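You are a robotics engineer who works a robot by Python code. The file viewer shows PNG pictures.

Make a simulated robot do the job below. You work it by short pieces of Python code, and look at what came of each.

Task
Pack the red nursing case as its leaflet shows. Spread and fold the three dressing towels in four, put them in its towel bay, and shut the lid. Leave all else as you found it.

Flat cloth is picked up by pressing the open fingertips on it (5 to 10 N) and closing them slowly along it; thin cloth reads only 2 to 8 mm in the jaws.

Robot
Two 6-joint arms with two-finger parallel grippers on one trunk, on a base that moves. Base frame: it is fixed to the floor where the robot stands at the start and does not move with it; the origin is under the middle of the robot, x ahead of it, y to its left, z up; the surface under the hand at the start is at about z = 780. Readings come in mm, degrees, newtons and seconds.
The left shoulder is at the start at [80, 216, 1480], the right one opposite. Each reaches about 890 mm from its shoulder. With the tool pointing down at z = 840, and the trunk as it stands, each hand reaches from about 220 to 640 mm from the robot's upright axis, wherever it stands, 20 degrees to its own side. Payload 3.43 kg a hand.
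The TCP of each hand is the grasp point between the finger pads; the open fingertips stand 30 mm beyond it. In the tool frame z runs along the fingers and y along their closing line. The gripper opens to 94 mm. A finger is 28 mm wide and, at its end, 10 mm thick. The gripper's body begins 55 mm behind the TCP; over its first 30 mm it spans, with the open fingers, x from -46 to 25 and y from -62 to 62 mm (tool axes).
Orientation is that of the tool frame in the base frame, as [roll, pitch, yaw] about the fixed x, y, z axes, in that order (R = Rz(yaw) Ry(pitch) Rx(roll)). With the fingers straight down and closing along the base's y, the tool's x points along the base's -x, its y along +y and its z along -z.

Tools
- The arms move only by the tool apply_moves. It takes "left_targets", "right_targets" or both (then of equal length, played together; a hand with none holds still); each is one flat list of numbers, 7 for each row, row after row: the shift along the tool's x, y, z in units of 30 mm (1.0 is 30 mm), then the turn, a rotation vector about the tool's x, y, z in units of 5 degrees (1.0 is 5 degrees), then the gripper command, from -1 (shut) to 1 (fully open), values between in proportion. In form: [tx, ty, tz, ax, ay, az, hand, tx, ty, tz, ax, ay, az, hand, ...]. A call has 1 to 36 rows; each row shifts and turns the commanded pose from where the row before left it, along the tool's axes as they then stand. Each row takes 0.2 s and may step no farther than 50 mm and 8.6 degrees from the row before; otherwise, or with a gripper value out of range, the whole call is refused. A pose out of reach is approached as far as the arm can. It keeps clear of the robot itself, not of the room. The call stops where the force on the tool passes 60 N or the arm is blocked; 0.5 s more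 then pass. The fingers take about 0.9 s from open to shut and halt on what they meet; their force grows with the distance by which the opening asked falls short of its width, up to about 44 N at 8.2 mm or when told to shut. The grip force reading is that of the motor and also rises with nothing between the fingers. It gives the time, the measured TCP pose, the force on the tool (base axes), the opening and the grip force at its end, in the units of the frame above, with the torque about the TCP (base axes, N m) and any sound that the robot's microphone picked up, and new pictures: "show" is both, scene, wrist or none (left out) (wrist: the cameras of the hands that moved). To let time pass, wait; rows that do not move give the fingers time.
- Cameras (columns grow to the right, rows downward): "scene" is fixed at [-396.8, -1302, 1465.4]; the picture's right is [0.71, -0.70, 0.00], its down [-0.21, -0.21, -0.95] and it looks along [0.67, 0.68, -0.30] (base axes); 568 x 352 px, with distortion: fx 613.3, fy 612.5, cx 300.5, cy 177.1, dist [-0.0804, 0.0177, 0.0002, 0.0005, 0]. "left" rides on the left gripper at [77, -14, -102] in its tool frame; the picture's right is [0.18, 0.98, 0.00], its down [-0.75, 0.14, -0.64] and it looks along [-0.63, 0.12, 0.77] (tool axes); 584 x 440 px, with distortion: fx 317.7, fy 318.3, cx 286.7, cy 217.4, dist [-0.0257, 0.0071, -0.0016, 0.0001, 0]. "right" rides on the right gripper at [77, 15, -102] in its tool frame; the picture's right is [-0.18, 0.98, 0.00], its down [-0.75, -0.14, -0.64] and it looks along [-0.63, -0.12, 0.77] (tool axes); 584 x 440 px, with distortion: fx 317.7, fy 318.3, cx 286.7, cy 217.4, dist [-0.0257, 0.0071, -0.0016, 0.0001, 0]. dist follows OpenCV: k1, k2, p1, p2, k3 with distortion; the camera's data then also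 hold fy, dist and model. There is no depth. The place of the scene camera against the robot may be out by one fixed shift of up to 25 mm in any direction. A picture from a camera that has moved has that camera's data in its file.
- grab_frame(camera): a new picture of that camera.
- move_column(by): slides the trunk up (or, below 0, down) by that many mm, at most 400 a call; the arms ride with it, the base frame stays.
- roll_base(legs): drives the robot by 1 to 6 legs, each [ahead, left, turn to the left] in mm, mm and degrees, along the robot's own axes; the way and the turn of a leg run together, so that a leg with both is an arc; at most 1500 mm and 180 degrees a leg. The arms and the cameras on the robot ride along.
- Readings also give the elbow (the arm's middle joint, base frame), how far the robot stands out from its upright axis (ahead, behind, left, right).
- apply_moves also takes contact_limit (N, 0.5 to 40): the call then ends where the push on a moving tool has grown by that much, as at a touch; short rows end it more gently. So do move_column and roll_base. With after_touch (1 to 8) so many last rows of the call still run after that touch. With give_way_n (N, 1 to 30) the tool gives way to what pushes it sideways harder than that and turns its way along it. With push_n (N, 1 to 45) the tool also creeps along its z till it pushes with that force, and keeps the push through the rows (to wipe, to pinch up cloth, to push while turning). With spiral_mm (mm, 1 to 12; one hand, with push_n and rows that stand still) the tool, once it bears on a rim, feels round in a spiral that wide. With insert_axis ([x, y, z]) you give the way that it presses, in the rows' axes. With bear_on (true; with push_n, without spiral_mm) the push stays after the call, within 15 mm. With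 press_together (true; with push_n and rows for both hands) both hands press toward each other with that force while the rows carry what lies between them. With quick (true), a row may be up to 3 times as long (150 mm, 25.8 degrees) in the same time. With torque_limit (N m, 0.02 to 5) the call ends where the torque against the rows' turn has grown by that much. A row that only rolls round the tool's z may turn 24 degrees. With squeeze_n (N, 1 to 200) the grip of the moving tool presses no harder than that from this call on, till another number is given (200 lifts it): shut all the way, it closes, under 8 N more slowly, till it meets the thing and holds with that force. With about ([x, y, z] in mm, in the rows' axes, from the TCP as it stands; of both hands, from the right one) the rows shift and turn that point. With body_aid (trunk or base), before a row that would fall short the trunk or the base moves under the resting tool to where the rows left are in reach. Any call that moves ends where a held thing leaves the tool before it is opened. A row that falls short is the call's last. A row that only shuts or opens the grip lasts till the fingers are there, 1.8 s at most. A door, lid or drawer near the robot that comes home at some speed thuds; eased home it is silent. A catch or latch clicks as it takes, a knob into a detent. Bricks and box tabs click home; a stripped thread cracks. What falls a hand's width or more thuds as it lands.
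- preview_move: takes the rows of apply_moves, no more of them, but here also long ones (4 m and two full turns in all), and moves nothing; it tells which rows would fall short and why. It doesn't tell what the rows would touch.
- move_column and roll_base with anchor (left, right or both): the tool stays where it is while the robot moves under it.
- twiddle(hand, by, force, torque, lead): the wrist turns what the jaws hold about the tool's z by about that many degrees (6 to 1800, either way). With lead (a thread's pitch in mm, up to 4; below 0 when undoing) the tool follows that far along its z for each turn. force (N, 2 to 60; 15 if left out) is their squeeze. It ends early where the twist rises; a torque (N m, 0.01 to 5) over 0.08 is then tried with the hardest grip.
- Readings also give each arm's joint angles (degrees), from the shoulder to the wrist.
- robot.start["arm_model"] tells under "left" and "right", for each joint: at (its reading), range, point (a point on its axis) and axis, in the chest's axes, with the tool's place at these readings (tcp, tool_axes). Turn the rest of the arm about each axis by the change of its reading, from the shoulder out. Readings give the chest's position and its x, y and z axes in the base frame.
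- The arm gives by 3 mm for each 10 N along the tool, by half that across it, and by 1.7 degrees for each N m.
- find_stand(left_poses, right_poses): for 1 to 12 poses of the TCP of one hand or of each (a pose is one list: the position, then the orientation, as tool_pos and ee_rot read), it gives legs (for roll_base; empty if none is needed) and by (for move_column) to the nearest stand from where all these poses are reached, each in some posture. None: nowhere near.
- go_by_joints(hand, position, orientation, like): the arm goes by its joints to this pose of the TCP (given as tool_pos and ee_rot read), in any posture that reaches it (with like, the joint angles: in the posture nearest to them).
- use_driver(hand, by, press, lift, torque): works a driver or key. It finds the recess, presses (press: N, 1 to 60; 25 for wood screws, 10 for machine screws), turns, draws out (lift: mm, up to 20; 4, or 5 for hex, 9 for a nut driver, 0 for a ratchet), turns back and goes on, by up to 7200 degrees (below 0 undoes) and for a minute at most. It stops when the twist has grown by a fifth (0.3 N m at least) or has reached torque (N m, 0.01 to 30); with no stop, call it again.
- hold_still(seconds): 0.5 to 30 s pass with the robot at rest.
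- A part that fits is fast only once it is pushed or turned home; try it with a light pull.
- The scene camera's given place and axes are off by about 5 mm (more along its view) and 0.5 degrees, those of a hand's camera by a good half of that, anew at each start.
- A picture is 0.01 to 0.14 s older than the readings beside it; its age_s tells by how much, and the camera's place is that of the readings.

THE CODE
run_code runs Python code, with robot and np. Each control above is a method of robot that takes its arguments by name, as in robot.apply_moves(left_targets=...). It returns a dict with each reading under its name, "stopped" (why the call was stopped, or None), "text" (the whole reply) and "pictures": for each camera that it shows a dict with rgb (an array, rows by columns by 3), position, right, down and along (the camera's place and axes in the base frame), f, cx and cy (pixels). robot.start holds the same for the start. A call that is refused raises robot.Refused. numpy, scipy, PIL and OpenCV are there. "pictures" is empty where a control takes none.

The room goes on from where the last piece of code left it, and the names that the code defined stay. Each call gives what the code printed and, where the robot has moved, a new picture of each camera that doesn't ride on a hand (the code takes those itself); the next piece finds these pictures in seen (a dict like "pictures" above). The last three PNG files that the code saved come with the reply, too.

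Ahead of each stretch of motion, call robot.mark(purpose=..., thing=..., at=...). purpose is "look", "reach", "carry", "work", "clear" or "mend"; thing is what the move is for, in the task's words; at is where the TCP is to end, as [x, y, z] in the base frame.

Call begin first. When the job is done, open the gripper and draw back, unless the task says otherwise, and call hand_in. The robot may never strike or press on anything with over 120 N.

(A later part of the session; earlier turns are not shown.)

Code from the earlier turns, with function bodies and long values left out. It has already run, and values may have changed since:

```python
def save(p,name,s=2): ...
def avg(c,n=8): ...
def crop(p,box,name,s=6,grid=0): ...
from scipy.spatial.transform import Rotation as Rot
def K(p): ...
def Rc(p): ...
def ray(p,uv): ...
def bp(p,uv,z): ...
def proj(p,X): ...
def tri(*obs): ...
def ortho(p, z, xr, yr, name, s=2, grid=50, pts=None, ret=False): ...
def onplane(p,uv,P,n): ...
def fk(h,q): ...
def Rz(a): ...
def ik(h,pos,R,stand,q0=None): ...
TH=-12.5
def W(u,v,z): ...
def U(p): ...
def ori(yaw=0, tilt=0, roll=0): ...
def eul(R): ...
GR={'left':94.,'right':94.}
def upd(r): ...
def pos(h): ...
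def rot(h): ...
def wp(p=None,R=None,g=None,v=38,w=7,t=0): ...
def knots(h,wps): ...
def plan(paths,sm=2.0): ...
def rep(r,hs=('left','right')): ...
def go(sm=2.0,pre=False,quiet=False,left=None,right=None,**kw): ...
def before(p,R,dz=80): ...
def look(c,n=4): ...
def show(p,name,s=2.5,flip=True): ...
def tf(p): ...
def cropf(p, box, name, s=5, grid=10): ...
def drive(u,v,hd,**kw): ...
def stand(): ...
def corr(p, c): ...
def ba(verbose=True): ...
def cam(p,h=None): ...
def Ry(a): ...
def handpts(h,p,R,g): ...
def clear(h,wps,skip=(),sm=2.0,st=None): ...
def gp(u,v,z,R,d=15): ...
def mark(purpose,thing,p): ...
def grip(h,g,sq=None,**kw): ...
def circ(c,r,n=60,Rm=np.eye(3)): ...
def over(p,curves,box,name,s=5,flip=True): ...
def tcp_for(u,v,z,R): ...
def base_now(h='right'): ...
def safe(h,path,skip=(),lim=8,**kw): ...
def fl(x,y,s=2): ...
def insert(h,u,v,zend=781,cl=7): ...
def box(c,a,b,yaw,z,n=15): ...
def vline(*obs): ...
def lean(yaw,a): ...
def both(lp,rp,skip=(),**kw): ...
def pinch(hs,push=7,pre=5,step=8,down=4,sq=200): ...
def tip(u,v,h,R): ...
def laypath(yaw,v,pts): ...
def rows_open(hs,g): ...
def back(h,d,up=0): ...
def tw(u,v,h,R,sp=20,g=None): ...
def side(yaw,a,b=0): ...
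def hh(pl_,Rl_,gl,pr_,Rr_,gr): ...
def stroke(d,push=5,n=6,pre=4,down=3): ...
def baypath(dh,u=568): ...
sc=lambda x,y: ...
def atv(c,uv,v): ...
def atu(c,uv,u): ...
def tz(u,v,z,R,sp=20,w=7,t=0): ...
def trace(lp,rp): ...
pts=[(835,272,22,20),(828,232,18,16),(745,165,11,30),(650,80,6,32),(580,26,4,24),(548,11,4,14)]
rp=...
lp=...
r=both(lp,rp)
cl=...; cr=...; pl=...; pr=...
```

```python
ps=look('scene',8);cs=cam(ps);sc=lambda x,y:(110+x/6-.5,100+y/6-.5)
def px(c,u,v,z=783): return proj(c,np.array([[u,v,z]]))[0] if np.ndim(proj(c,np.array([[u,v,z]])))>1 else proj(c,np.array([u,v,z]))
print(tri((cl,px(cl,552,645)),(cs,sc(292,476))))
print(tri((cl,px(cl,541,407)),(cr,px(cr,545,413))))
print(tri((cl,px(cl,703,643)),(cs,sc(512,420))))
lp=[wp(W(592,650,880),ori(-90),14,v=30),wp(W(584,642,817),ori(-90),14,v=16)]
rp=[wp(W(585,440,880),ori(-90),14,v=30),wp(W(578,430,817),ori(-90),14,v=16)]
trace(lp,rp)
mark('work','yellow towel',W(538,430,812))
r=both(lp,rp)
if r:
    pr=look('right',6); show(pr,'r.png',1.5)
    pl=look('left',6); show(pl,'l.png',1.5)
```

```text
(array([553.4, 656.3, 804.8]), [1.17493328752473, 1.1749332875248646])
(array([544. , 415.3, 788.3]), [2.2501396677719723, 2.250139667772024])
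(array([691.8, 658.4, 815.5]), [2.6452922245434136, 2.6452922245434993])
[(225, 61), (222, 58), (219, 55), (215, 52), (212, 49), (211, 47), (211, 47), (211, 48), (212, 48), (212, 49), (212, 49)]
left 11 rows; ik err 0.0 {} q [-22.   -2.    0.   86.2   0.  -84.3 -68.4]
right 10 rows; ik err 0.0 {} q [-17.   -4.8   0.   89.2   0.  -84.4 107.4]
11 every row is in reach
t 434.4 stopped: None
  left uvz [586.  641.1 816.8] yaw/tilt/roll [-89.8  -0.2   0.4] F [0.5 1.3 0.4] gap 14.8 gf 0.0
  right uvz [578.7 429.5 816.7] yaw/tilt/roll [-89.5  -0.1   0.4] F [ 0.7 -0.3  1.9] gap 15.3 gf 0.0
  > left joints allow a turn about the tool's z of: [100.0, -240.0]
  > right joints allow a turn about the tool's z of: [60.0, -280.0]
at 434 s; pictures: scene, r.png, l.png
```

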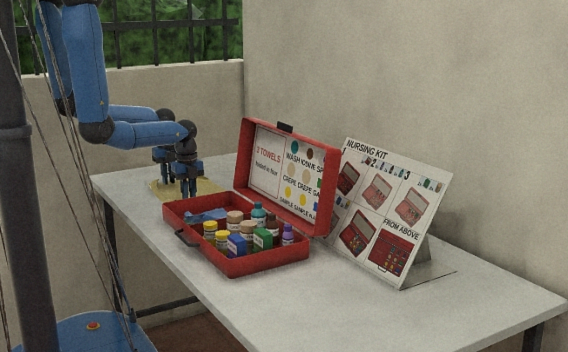

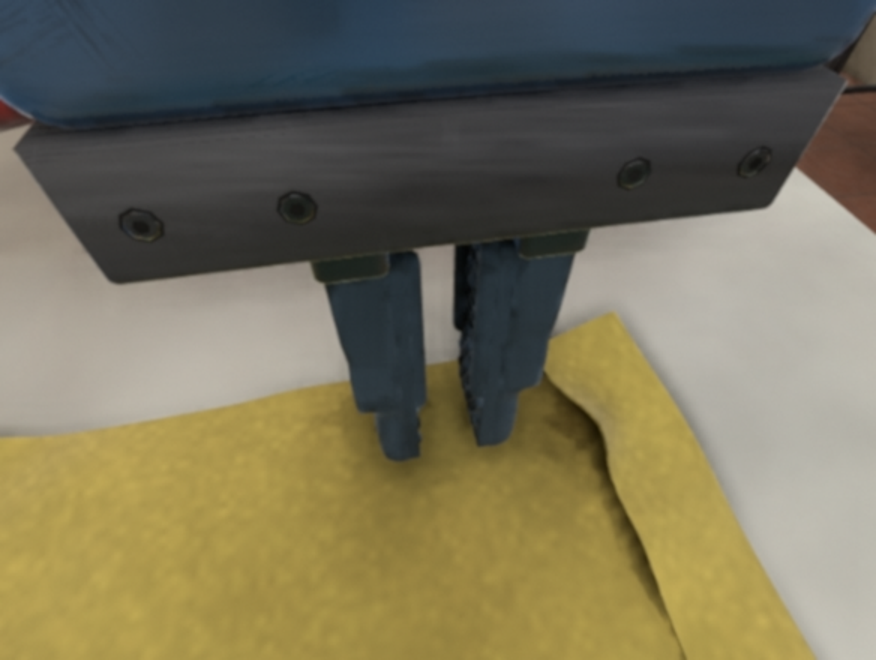

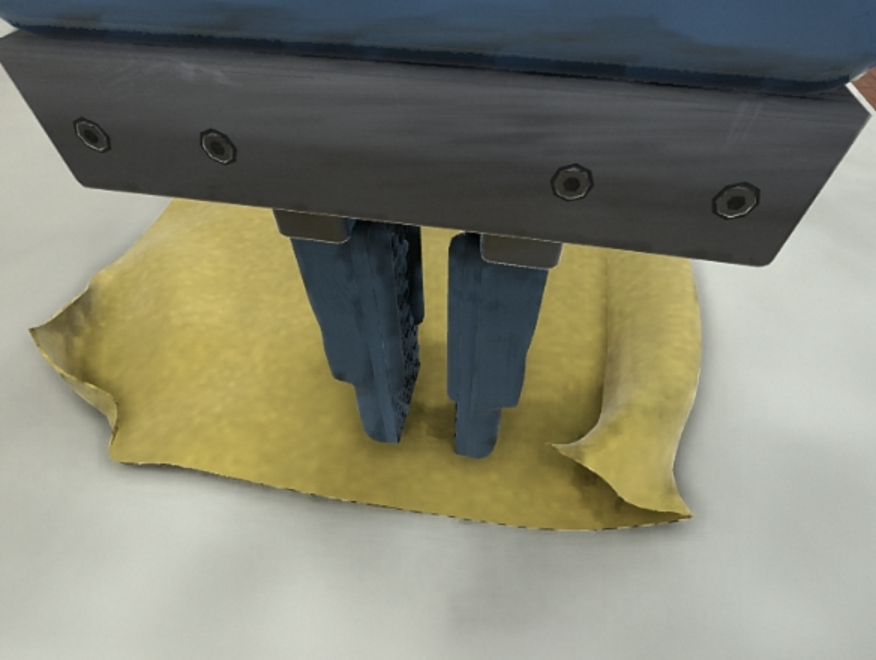

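```python
def sweep(d,push=4,n=9,pre=3,down=3):
    kw={}
    for h,s in d.items():
        g0=GR[h];gs=np.linspace(g0,94,n+1)[1:];dy=s*(94-g0)/2/n
        rows=[[0,0,down/30,0,0,0,g0/47-1]]+[[0,0,0,0,0,0,g0/47-1]]*pre+[[0,dy/30,0,0,0,0,g/47-1] for g in gs]+[[0,0,0,0,0,0,1]]
        kw[h+'_targets']=[float(x) for x in np.ravel(rows)]
    r=upd(robot.apply_moves(**kw,push_n=push))
    for h in d: GR[h]=94.
    rep(r,list(d));return r
r=sweep({'left':-1,'right':-1})
pr=look('right',6); show(pr,'r.png',1.5)
pl=look('left',6); show(pl,'l.png',1.5)
crop(look('scene',8),(110,100,290,240),'c.png',6)
```

```text
t 437.5 stopped: None
  left uvz [545.3 641.6 812.4] yaw/tilt/roll [-89.7  -0.    0.4] F [ 0.1  2.4 -0.4] gap 94.0 gf 0.0
  right uvz [539.7 429.6 811.8] yaw/tilt/roll [-89.8  -0.1   0.2] F [0.3 0.2 3.5] gap 93.3 gf 0.0
  > left joints allow a turn about the tool's z of: [100.0, -230.0]
  > right joints allow a turn about the tool's z of: [60.0, -280.0]
at 438 s; pictures: scene, r.png, l.png, c.png
```

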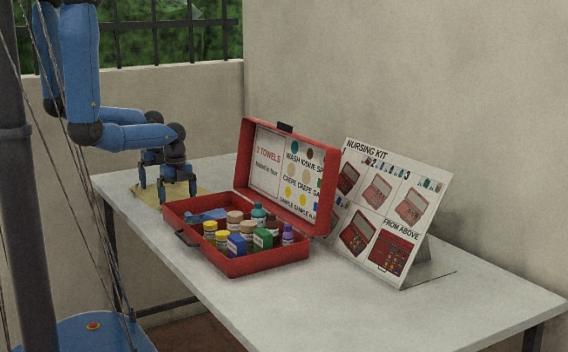

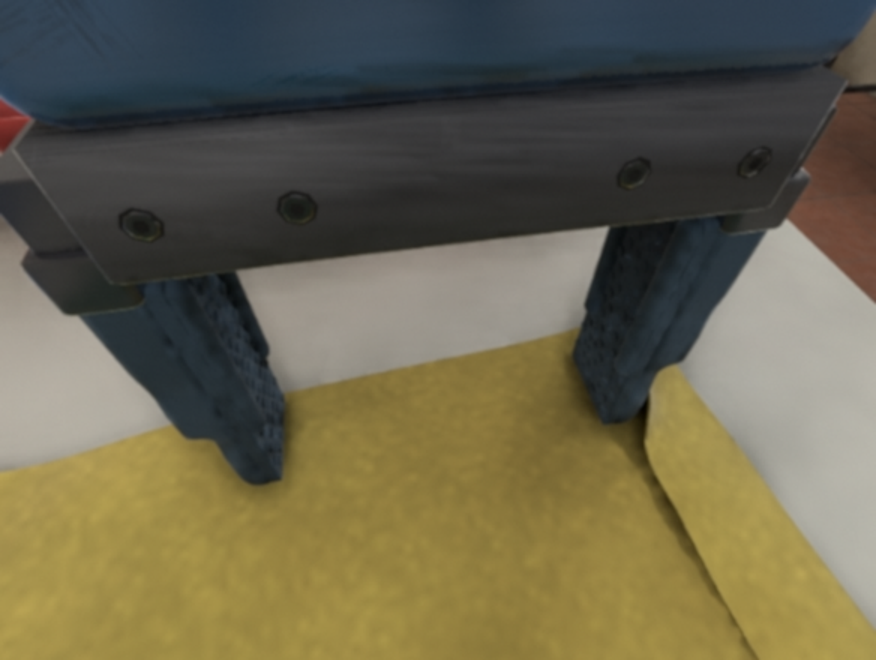

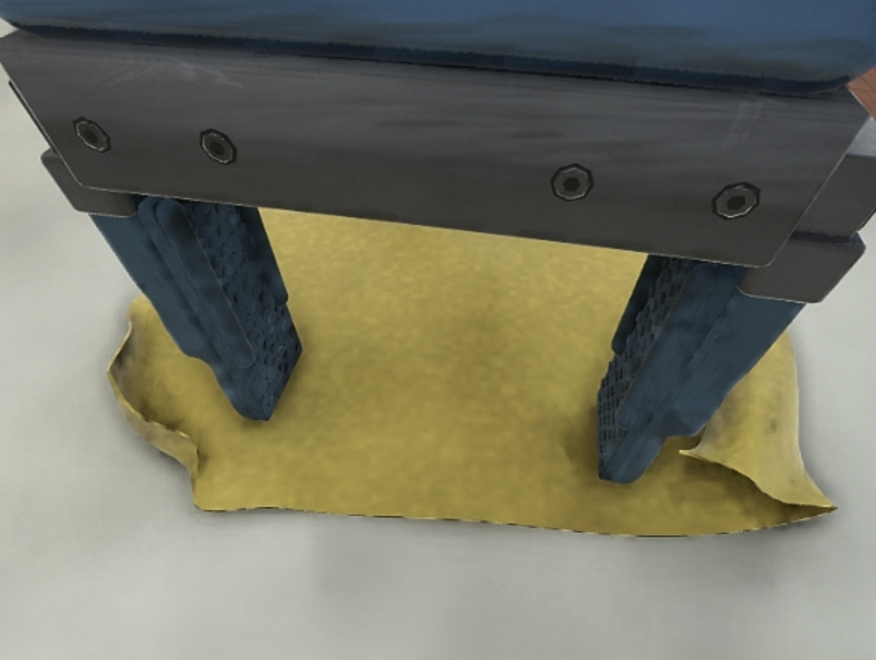

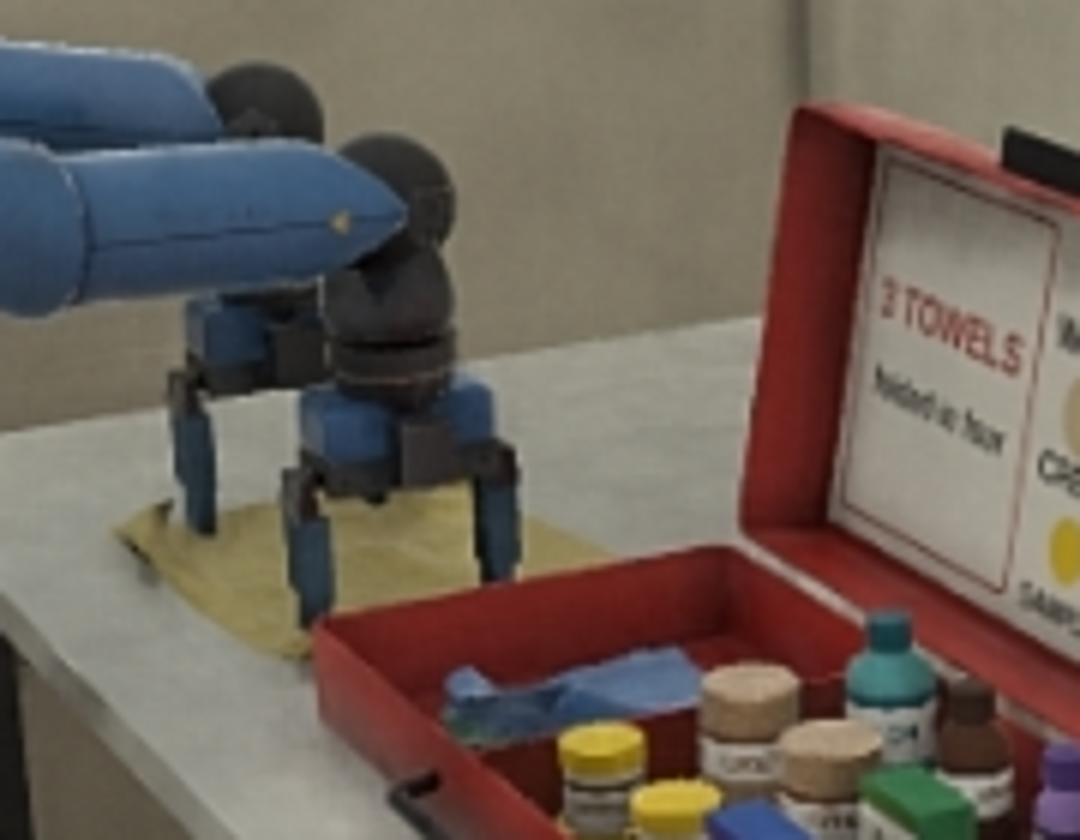

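```python
mark('mend','yellow towel',W(545,430,812))
a=4
lp=[wp(W(545,642,821),g=94,v=6),tw(507,643,7,lean(-90,-a),7,14)]
rp=[wp(W(540,430,821),g=94,v=6),tw(502,430,7,lean(-90,-a),7,14)]
r=both(lp,rp)
def sweep2(hs,a,push=5,n=9,pre=4,down=4):
    kw={}
    for h in hs:
        g0=GR[h];gs=np.linspace(g0,94,n+1)[1:];dy=(94-g0)/2/n;dz=-2*dy*np.tan(np.radians(a))
        rows=[[0,0,down/30,0,0,0,g0/47-1]]+[[0,0,0,0,0,0,g0/47-1]]*pre+[[0,dy/30,dz/30,0,0,0,g/47-1] for g in gs]+[[0,0,0,0,0,0,1]]
        kw[h+'_targets']=[float(x) for x in np.ravel(rows)]
    r=upd(robot.apply_moves(**kw,push_n=push))
    for h in hs: GR[h]=94.
    rep(r,hs);return r
if r:
    print(rot('left')[:,1]@Rz(TH))
    pr=look('right',4); show(pr,'r.png',1.5)
    pl=look('left',4); show(pl,'l.png',1.5)
```

```text
left 9 rows; ik err 0.0 {} q [-26.4 -10.8   0.   95.1   1.8 -87.9 -64.1]
right 9 rows; ik err 0.0 {} q [-20.9 -13.6   0.   97.6   1.5 -87.7 111.2]
9 every row is in reach
t 439.8 stopped: None
  left uvz [509.4 642.3 818.9] yaw/tilt/roll [-90.2  -0.   -3.8] F [-0.4  1.3 -0.1] gap 13.8 gf 0.1
  right uvz [503.7 429.6 817.2] yaw/tilt/roll [-89.8  -0.1  -3.9] F [ 1.   1.1 -0.5] gap 13.6 gf 0.0
  > left joints allow a turn about the tool's z of: [100.0, -230.0]
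  > right joints allow a turn about the tool's z of: [60.0, -280.0]
[ 1.  -0.  -0.1]
at 440 s; pictures: scene, r.png, l.png
```

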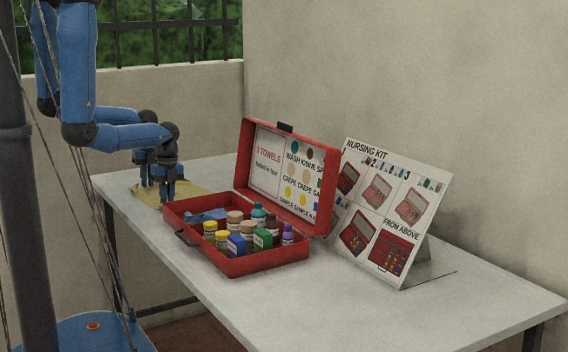

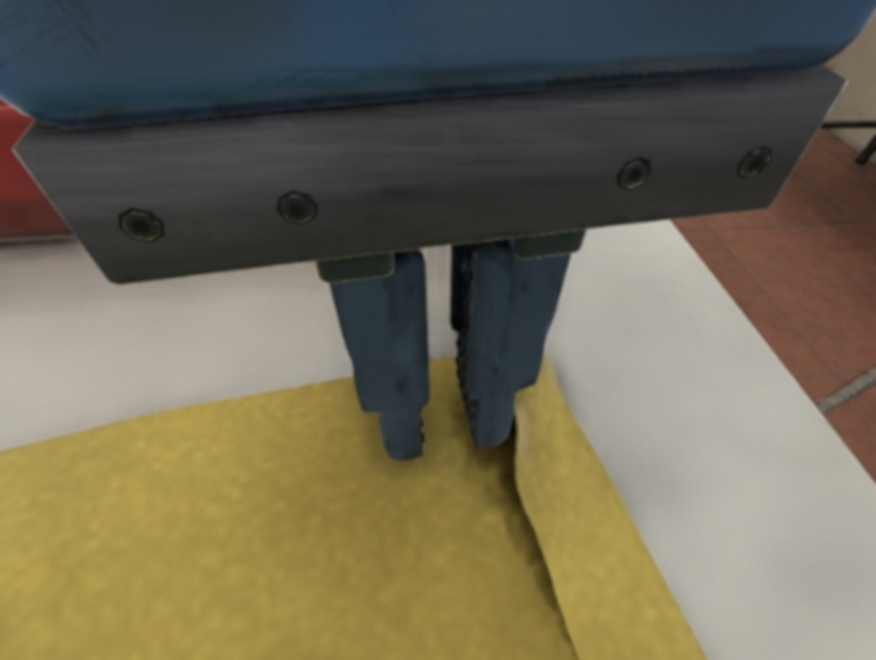

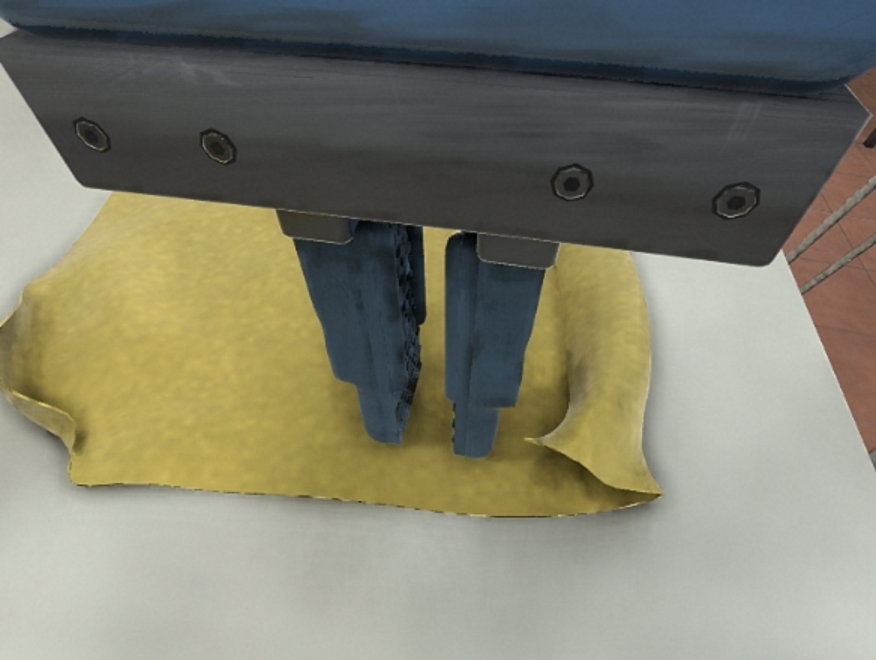

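```python
def sweep2(hs,a,push=5,n=9,pre=4,down=5,d0={}):
    kw={}
    for h in hs:
        g0=GR[h];gs=np.linspace(g0,94,n+1)[1:];dy=(94-g0)/2/n;dz=-2*dy*np.tan(np.radians(a))*.7
        rows=[[0,d0.get(h,0)/30,down/30,0,0,0,g0/47-1]]+[[0,0,0,0,0,0,g0/47-1]]*pre+[[0,dy/30,dz/30,0,0,0,g/47-1] for g in gs]+[[0,0,0,0,0,0,1]]
        kw[h+'_targets']=[float(x) for x in np.ravel(rows)]
    r=upd(robot.apply_moves(**kw,push_n=push))
    for h in hs: GR[h]=94.
    rep(r,hs);return r
r=sweep2(['left','right'],4,push=6,d0={'left':-8})
pr=look('right',4); show(pr,'r.png',1.5)
pl=look('left',4); show(pl,'l.png',1.5)
crop(look('scene',8),(110,100,290,240),'c.png',6)
```

```text
t 443.1 stopped: None
  left uvz [540.1 642.1 814.4] yaw/tilt/roll [-90.1  -0.2  -3.3] F [-1.1  1.9  5.8] gap 93.8 gf 0.0
  right uvz [542.9 430.1 815. ] yaw/tilt/roll [-89.8  -0.   -3.3] F [-2.4  1.6  5.4] gap 93.7 gf 0.1
  > left joints allow a turn about the tool's z of: [100.0, -240.0]
  > right joints allow a turn about the tool's z of: [60.0, -280.0]
at 443 s; pictures: scene, r.png, l.png, c.png
```

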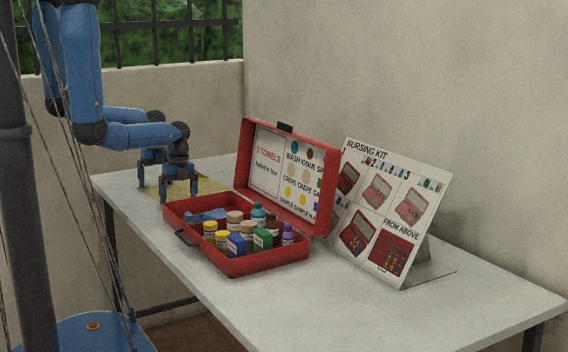

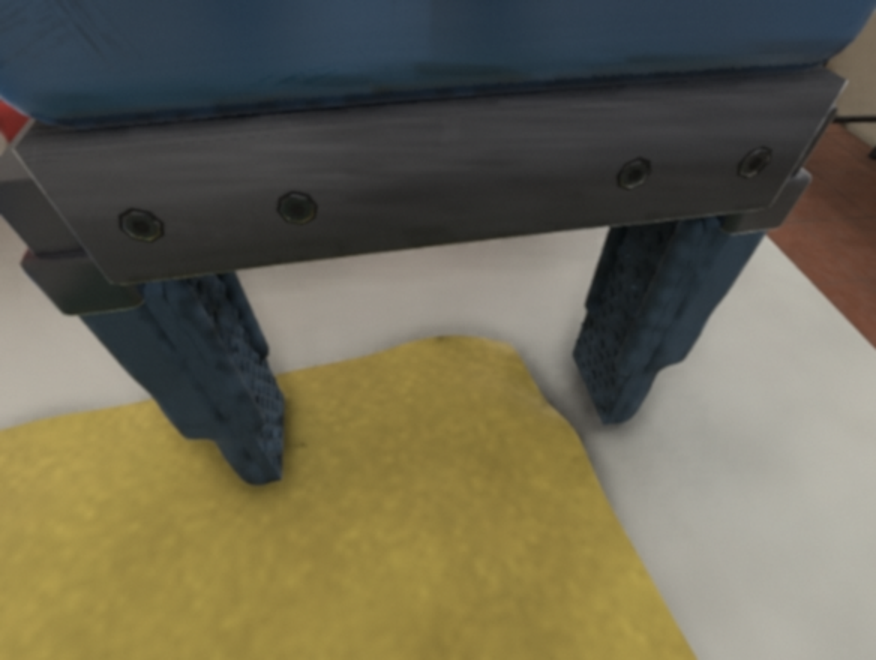

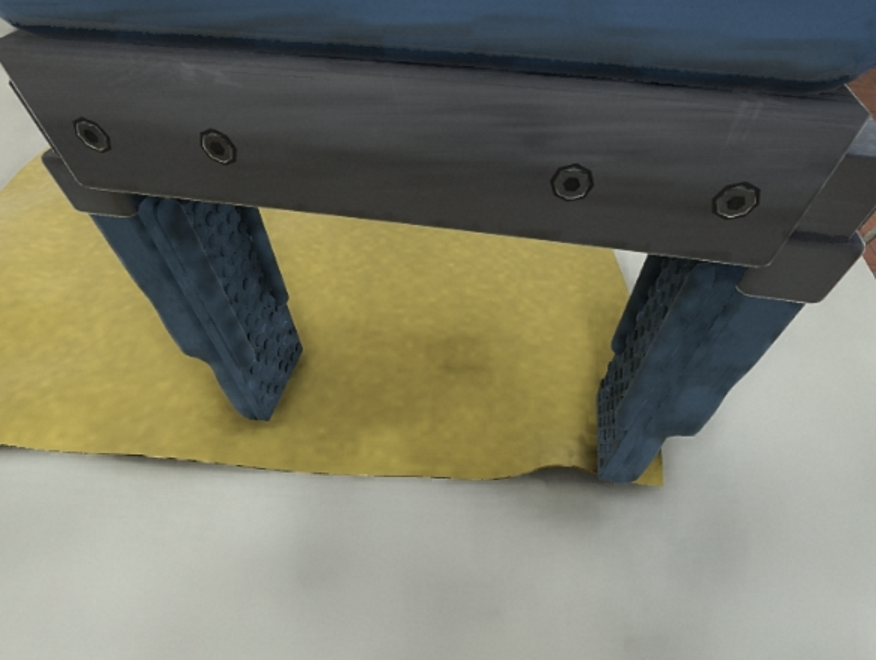

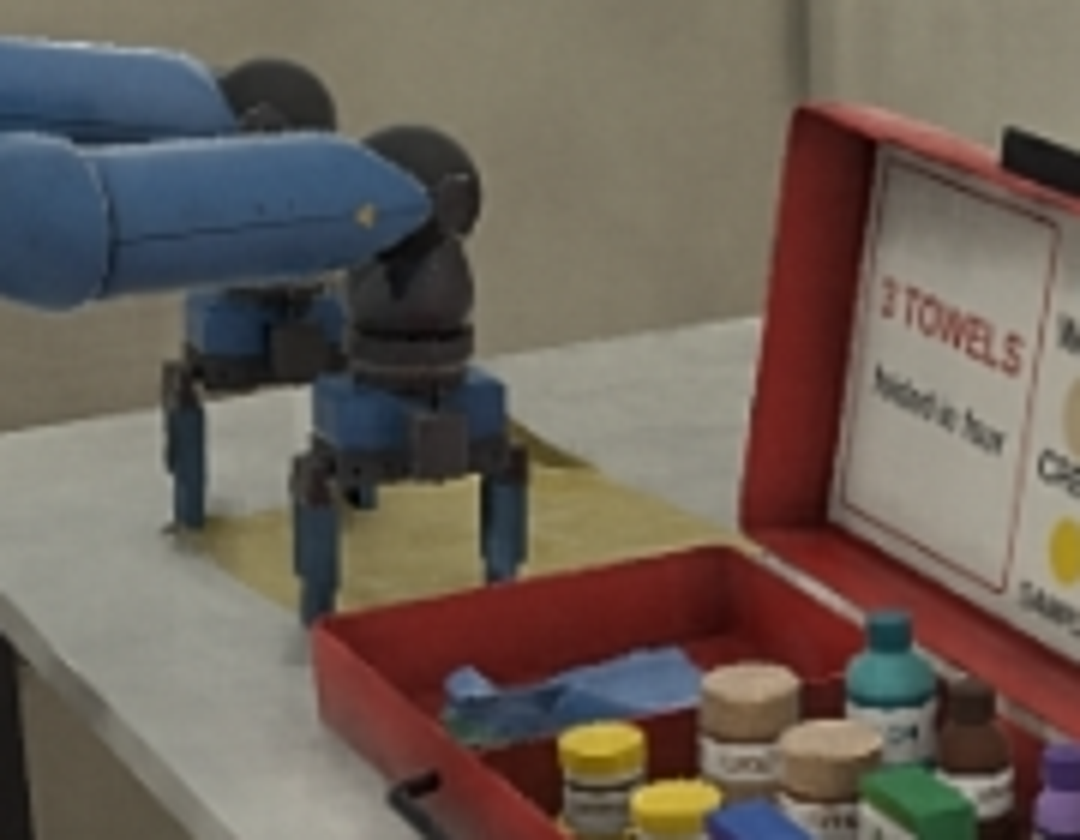

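```python
mark('reach','yellow towel',W(690,625,812))
lp=[wp(W(545,642,840),g=94,v=12),wp(W(668,625,900),ori(-55),30,v=26)]
rp=[wp(W(546,431,840),g=94,v=12),wp(W(628,440,900),ori(-90),56,v=22)]
trace(lp,rp)
r=both(lp,rp)
if r:
    pr=look('right',6);pl=look('left',6);cl=cam(pl);cr=cam(pr)
    ortho(cr,783,(460,800),(380,720),'o1.png',2.8,20)
    ortho(cl,783,(460,800),(380,720),'o2.png',2.8,20)
    ps=look('scene',8);crop(ps,(110,100,290,240),'c.png',6)
```

```text
[(212, 49), (212, 49), (211, 48), (208, 44), (204, 41), (200, 39), (196, 39), (192, 26), (190, 19), (189, 17)]
left 10 rows; ik err 0.0 {} q [-19.9  10.4   0.   86.4   0.  -96.8 -35.4]
right 9 rows; ik err 0.0 {} q [-16.1   2.1   0.   96.7   0.  -98.8 106.5]
10 every row is in reach
t 445.5 stopped: None
  left uvz [670.6 626.2 895.4] yaw/tilt/roll [-55.2  -0.5  -1. ] F [-0.7  0.8 -0.7] gap 29.8 gf 0.1
  right uvz [629.3 438.8 896. ] yaw/tilt/roll [-90.2  -0.2  -0.9] F [-2.5 -0.4  0.6] gap 57.8 gf 0.0
  > left joints allow a turn about the tool's z of: [130.0, -200.0]
  > right joints allow a turn about the tool's z of: [60.0, -270.0]
at 446 s; pictures: scene, o1.png, o2.png, c.png
```

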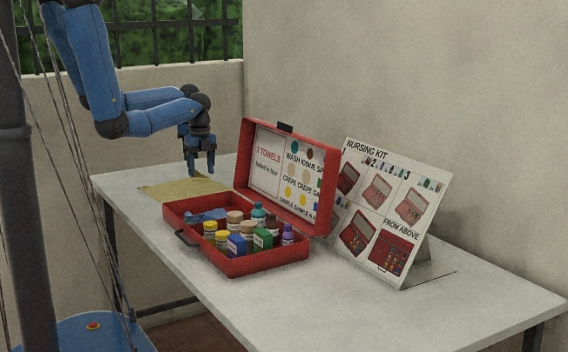

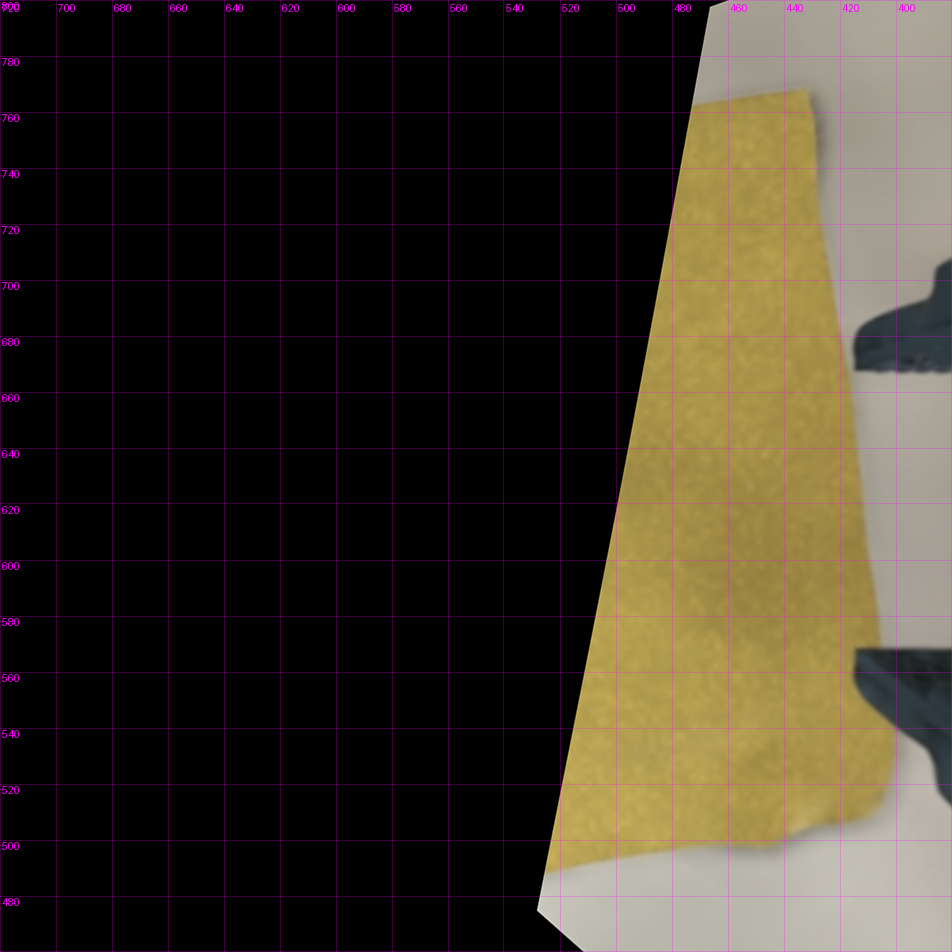

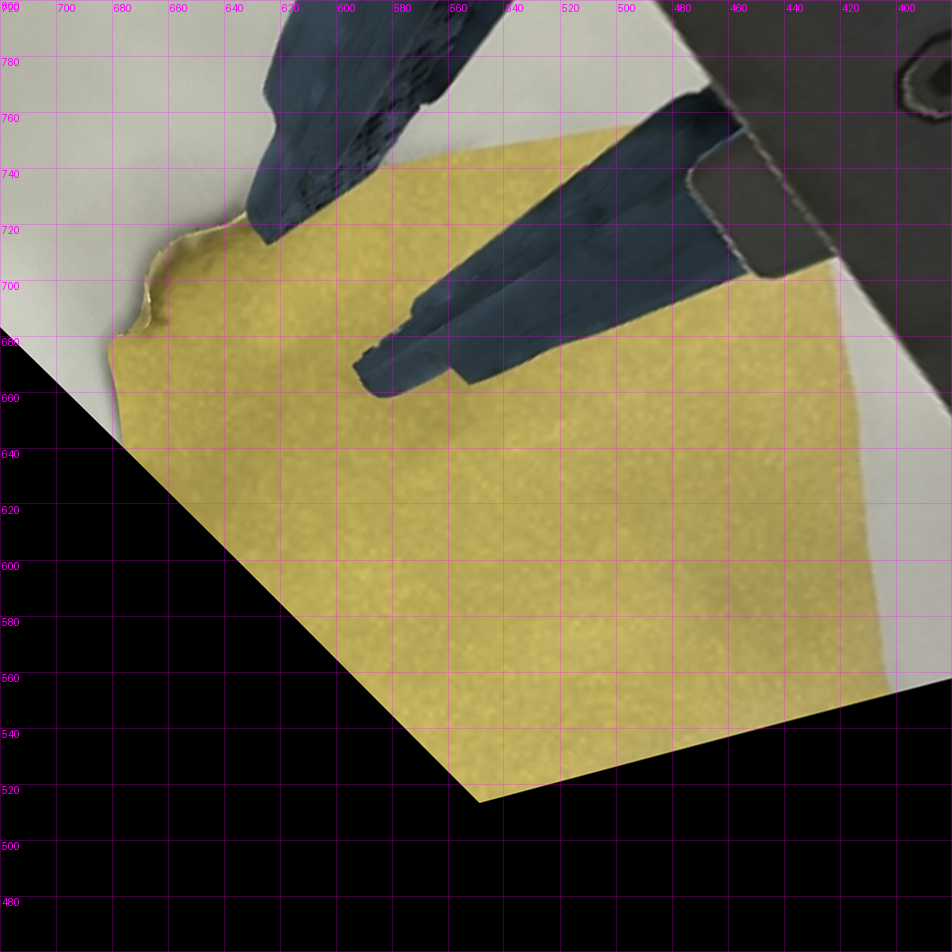

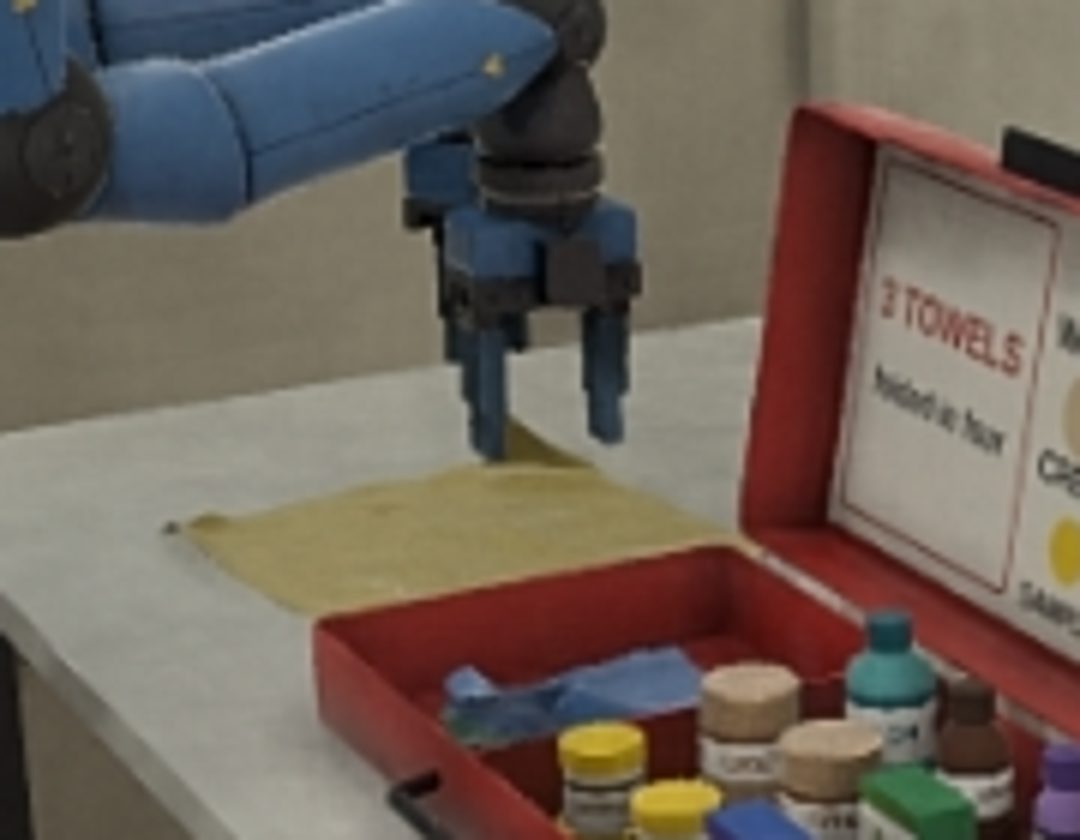

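```python
Rs=ori(-37)@Rot.from_euler('x',-3,degrees=True).as_matrix()
mark('work','yellow towel',W(703,648,812))
lp=[wp(W(680,624,860),ori(-42),14,v=14),tw(683,623,6,Rs,12,14)]
rp=[wp(W(630,438,890),ori(-82),56,v=6)]
trace(lp,rp)
r=both(lp,rp)
if r:
    n=8;g0=14;g1=80;dy=(g1-g0)/2/n
    rows=[[0,0,5/30,0,0,0,g0/47-1]]+[[0,0,0,0,0,0,g0/47-1]]*4+[[0,dy/30,0,0,0,0,g/47-1] for g in np.linspace(g0,g1,n+1)[1:]]+[[0,0,0,0,0,0,g1/47-1]]*2
    r=upd(robot.apply_moves(left_targets=[float(x) for x in np.ravel(rows)],push_n=6));GR['left']=g1;rep(r,['left'])
    pl=look('left',4); show(pl,'l.png',1.5)
    crop(look('scene',8),(110,100,290,240),'c.png',6)
```

```text
[(192, 18), (192, 16), (193, 18), (195, 24), (197, 30), (200, 37), (202, 42), (205, 41), (206, 40)]
left 9 rows; ik err 0.0 {} q [-21.1  14.4   0.   65.9  -2.9 -79.4 -15.8]
right 4 rows; ik err 0.0 {} q [-15.7   2.2   0.   94.7   0.  -96.9  98.2]
9 every row is in reach
t 447.8 stopped: None
  left uvz [682.4 621.4 817.2] yaw/tilt/roll [-36.8   0.3   3.2] F [ 0.6  1.3 -1.7] gap 15.6 gf 0.1
  right uvz [630.  438.8 889.8] yaw/tilt/roll [-81.9   0.2   0.1] F [-1.7 -0.8  1.2] gap 57.8 gf 0.0
  > left joints allow a turn about the tool's z of: [150.0, -180.0]
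  > right joints allow a turn about the tool's z of: [70.0, -270.0]
t 451.1 stopped: None
  left uvz [702.  646.9 813.4] yaw/tilt/roll [-36.7   0.5   2.6] F [ 0.3 -1.2  6.9] gap 80.1 gf 0.1
  > left joints allow a turn about the tool's z of: [150.0, -190.0]
at 451 s; pictures: scene, l.png, c.png
```

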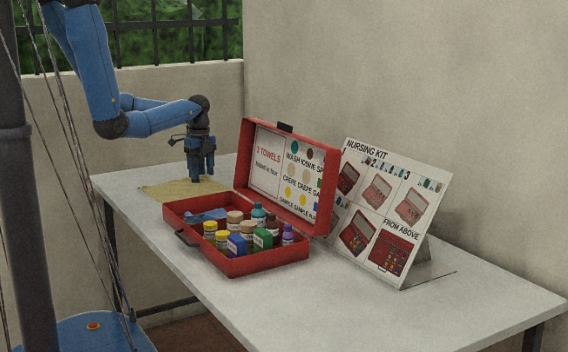

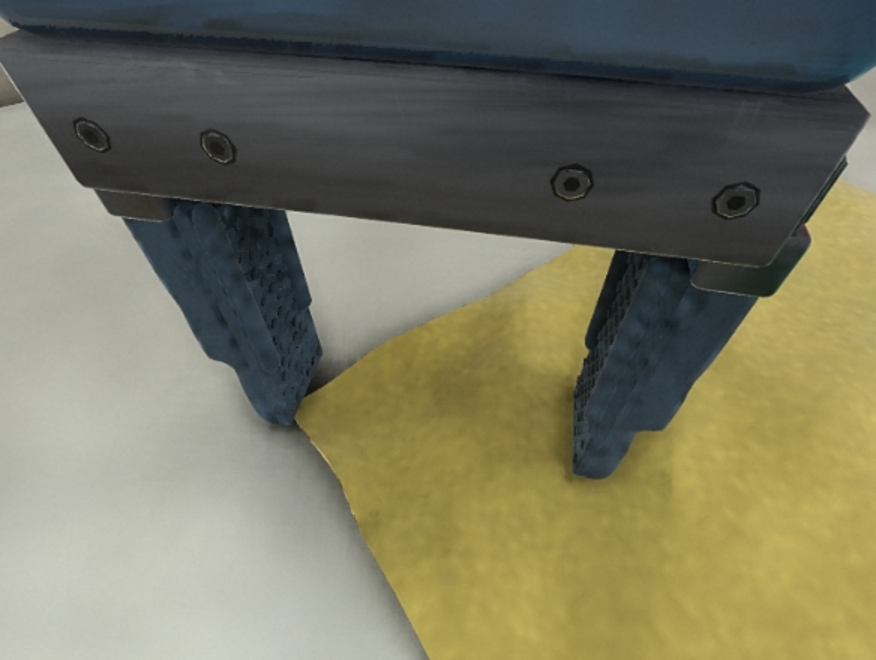

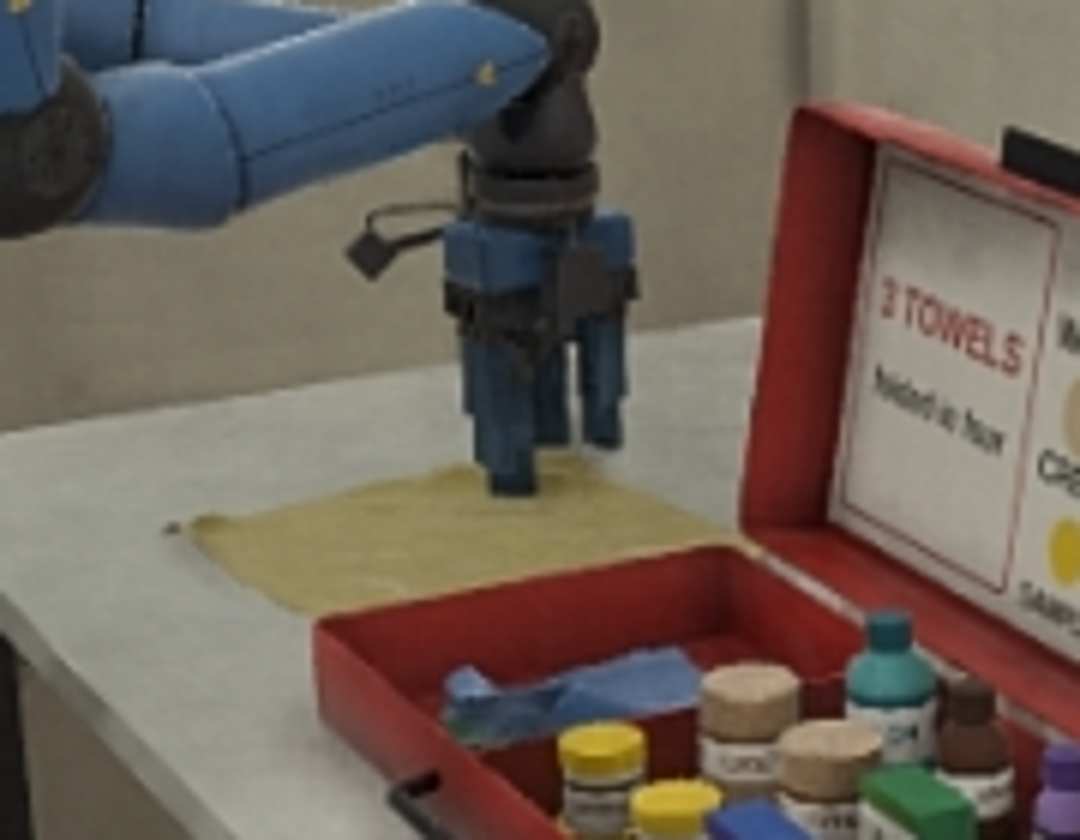

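```python
mark('reach','yellow towel',W(602,642,812))
lp=[wp(W(704,650,838),g=80,v=12),wp(W(604,650,895),ori(-82),56,v=24)]
r=safe('left',lp)
pr=look('right',6);pl=look('left',6);cl=cam(pl);cr=cam(pr)
ortho(cr,783,(440,800),(380,720),'o1.png',2.8,20)
ortho(cl,783,(440,800),(380,720),'o2.png',2.8,20)
ps=look('scene',8);crop(ps,(110,100,290,240),'c.png',6)
```

```text
left 11 rows; ik err 0.0 {} q [-19.6  -0.6   0.   98.8  -0.  -98.2 -62.8]
11 every row is in reach
t 453.8 stopped: None
  left uvz [603.2 650.2 892.3] yaw/tilt/roll [-82.   -0.5   0.2] F [ 1.   0.9 -1.2] gap 57.0 gf 0.1
  > left joints allow a turn about the tool's z of: [110.0, -230.0]
at 454 s; pictures: scene, o1.png, o2.png, c.png
```

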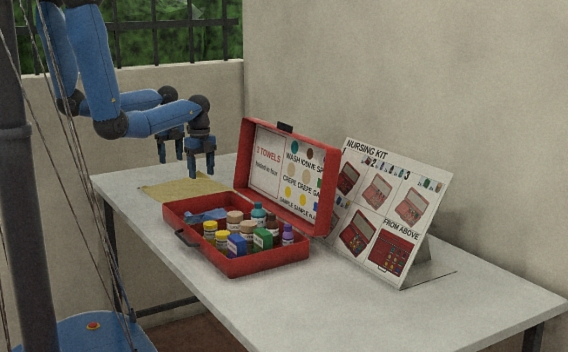

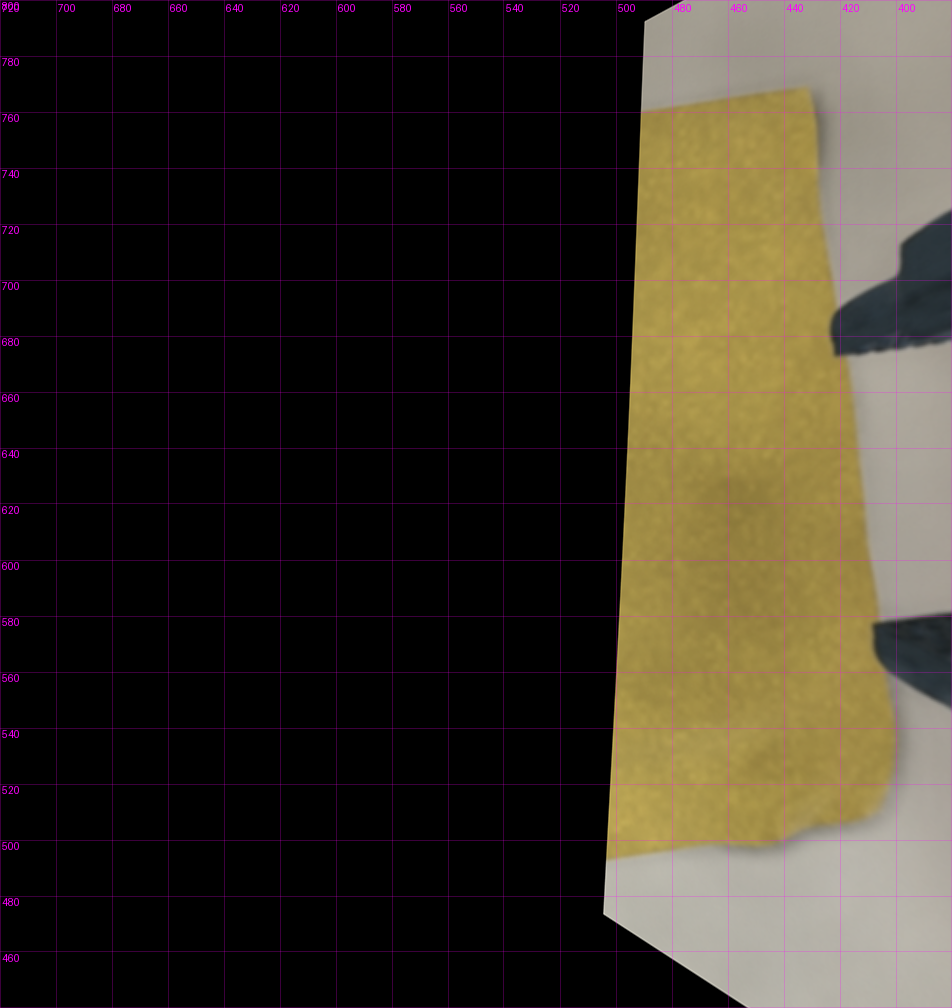

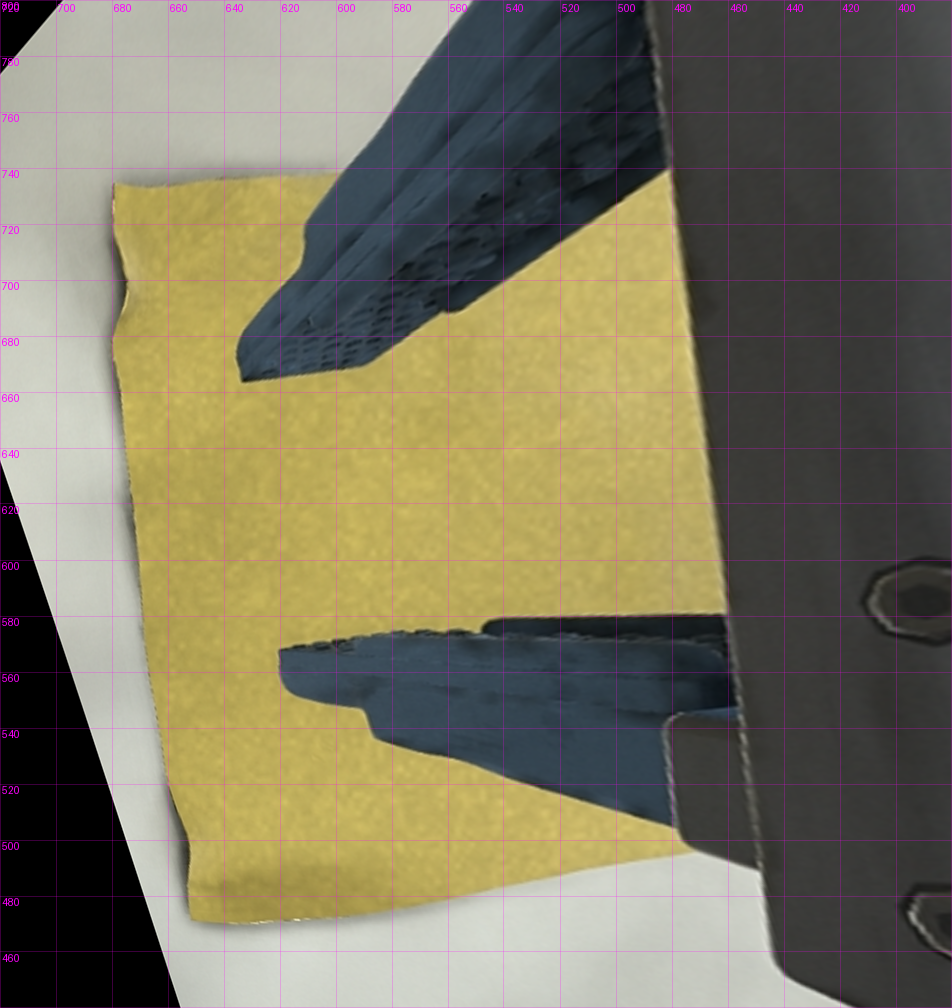

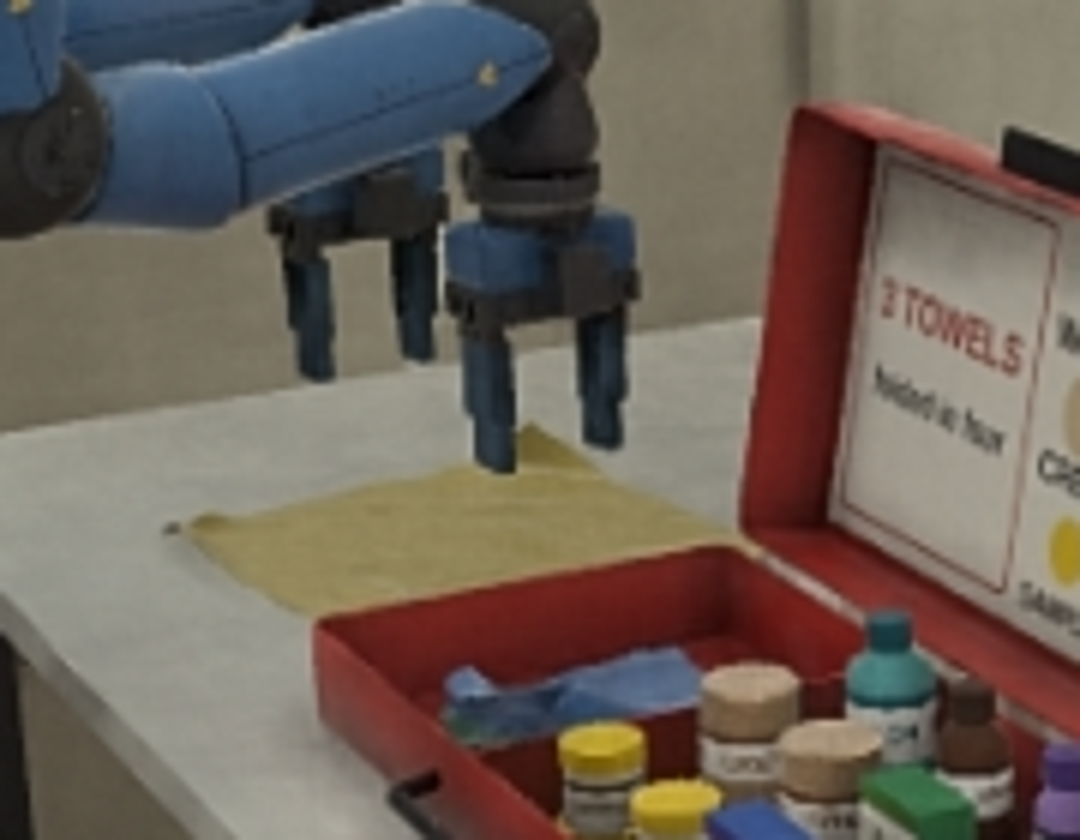

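```python
mark('reach','yellow towel',W(599,638,812))
lp=[wp(W(599,639,850),ori(-81),56,v=20),wp(W(599,638,818),v=14)]
rp=[wp(W(633,447,850),ori(-81),56,v=20),wp(W(633,447,818),v=14)]
trace(lp,rp)
r=both(lp,rp)
if r:
    r=pinch(['left','right'],pre=3)
    pr=look('right',6); show(pr,'r.png',1.5)
    pl=look('left',6); show(pl,'l.png',1.5)
```

```text
[(212, 48), (206, 43), (199, 37), (195, 34), (194, 33), (194, 33), (194, 33)]
left 7 rows; ik err 0.0 {} q [-21.7   0.5   0.   83.7   0.  -84.2 -59.7]
right 7 rows; ik err 0.0 {} q [-16.9   4.4   0.   79.1   0.  -83.5  98.3]
7 every row is in reach
t 455.6 stopped: None
  left uvz [599.8 638.  817.2] yaw/tilt/roll [-81.1  -0.    0. ] F [-0.8  1.  -0.6] gap 57.0 gf 0.0
  right uvz [632.9 447.2 818.1] yaw/tilt/roll [-81.    0.2  -0. ] F [-0.7  1.3  1.3] gap 57.8 gf 0.0
  > left joints allow a turn about the tool's z of: [110.0, -230.0]
  > right joints allow a turn about the tool's z of: [70.0, -270.0]
t 464.5 stopped: None
  left uvz [599.9 636.9 811.2] yaw/tilt/roll [-81.1  -0.1   0.3] F [-0.9 -0.8  6. ] gap 2.0 gf 20.5
  right uvz [633.3 448.3 811.8] yaw/tilt/roll [-80.9   0.2   0.1] F [-1.8  1.3  9.7] gap 2.0 gf 43.5
  > left joints allow a turn about the tool's z of: [110.0, -230.0]
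  > right joints allow a turn about the tool's z of: [70.0, -270.0]
at 465 s; pictures: scene, r.png, l.png
```

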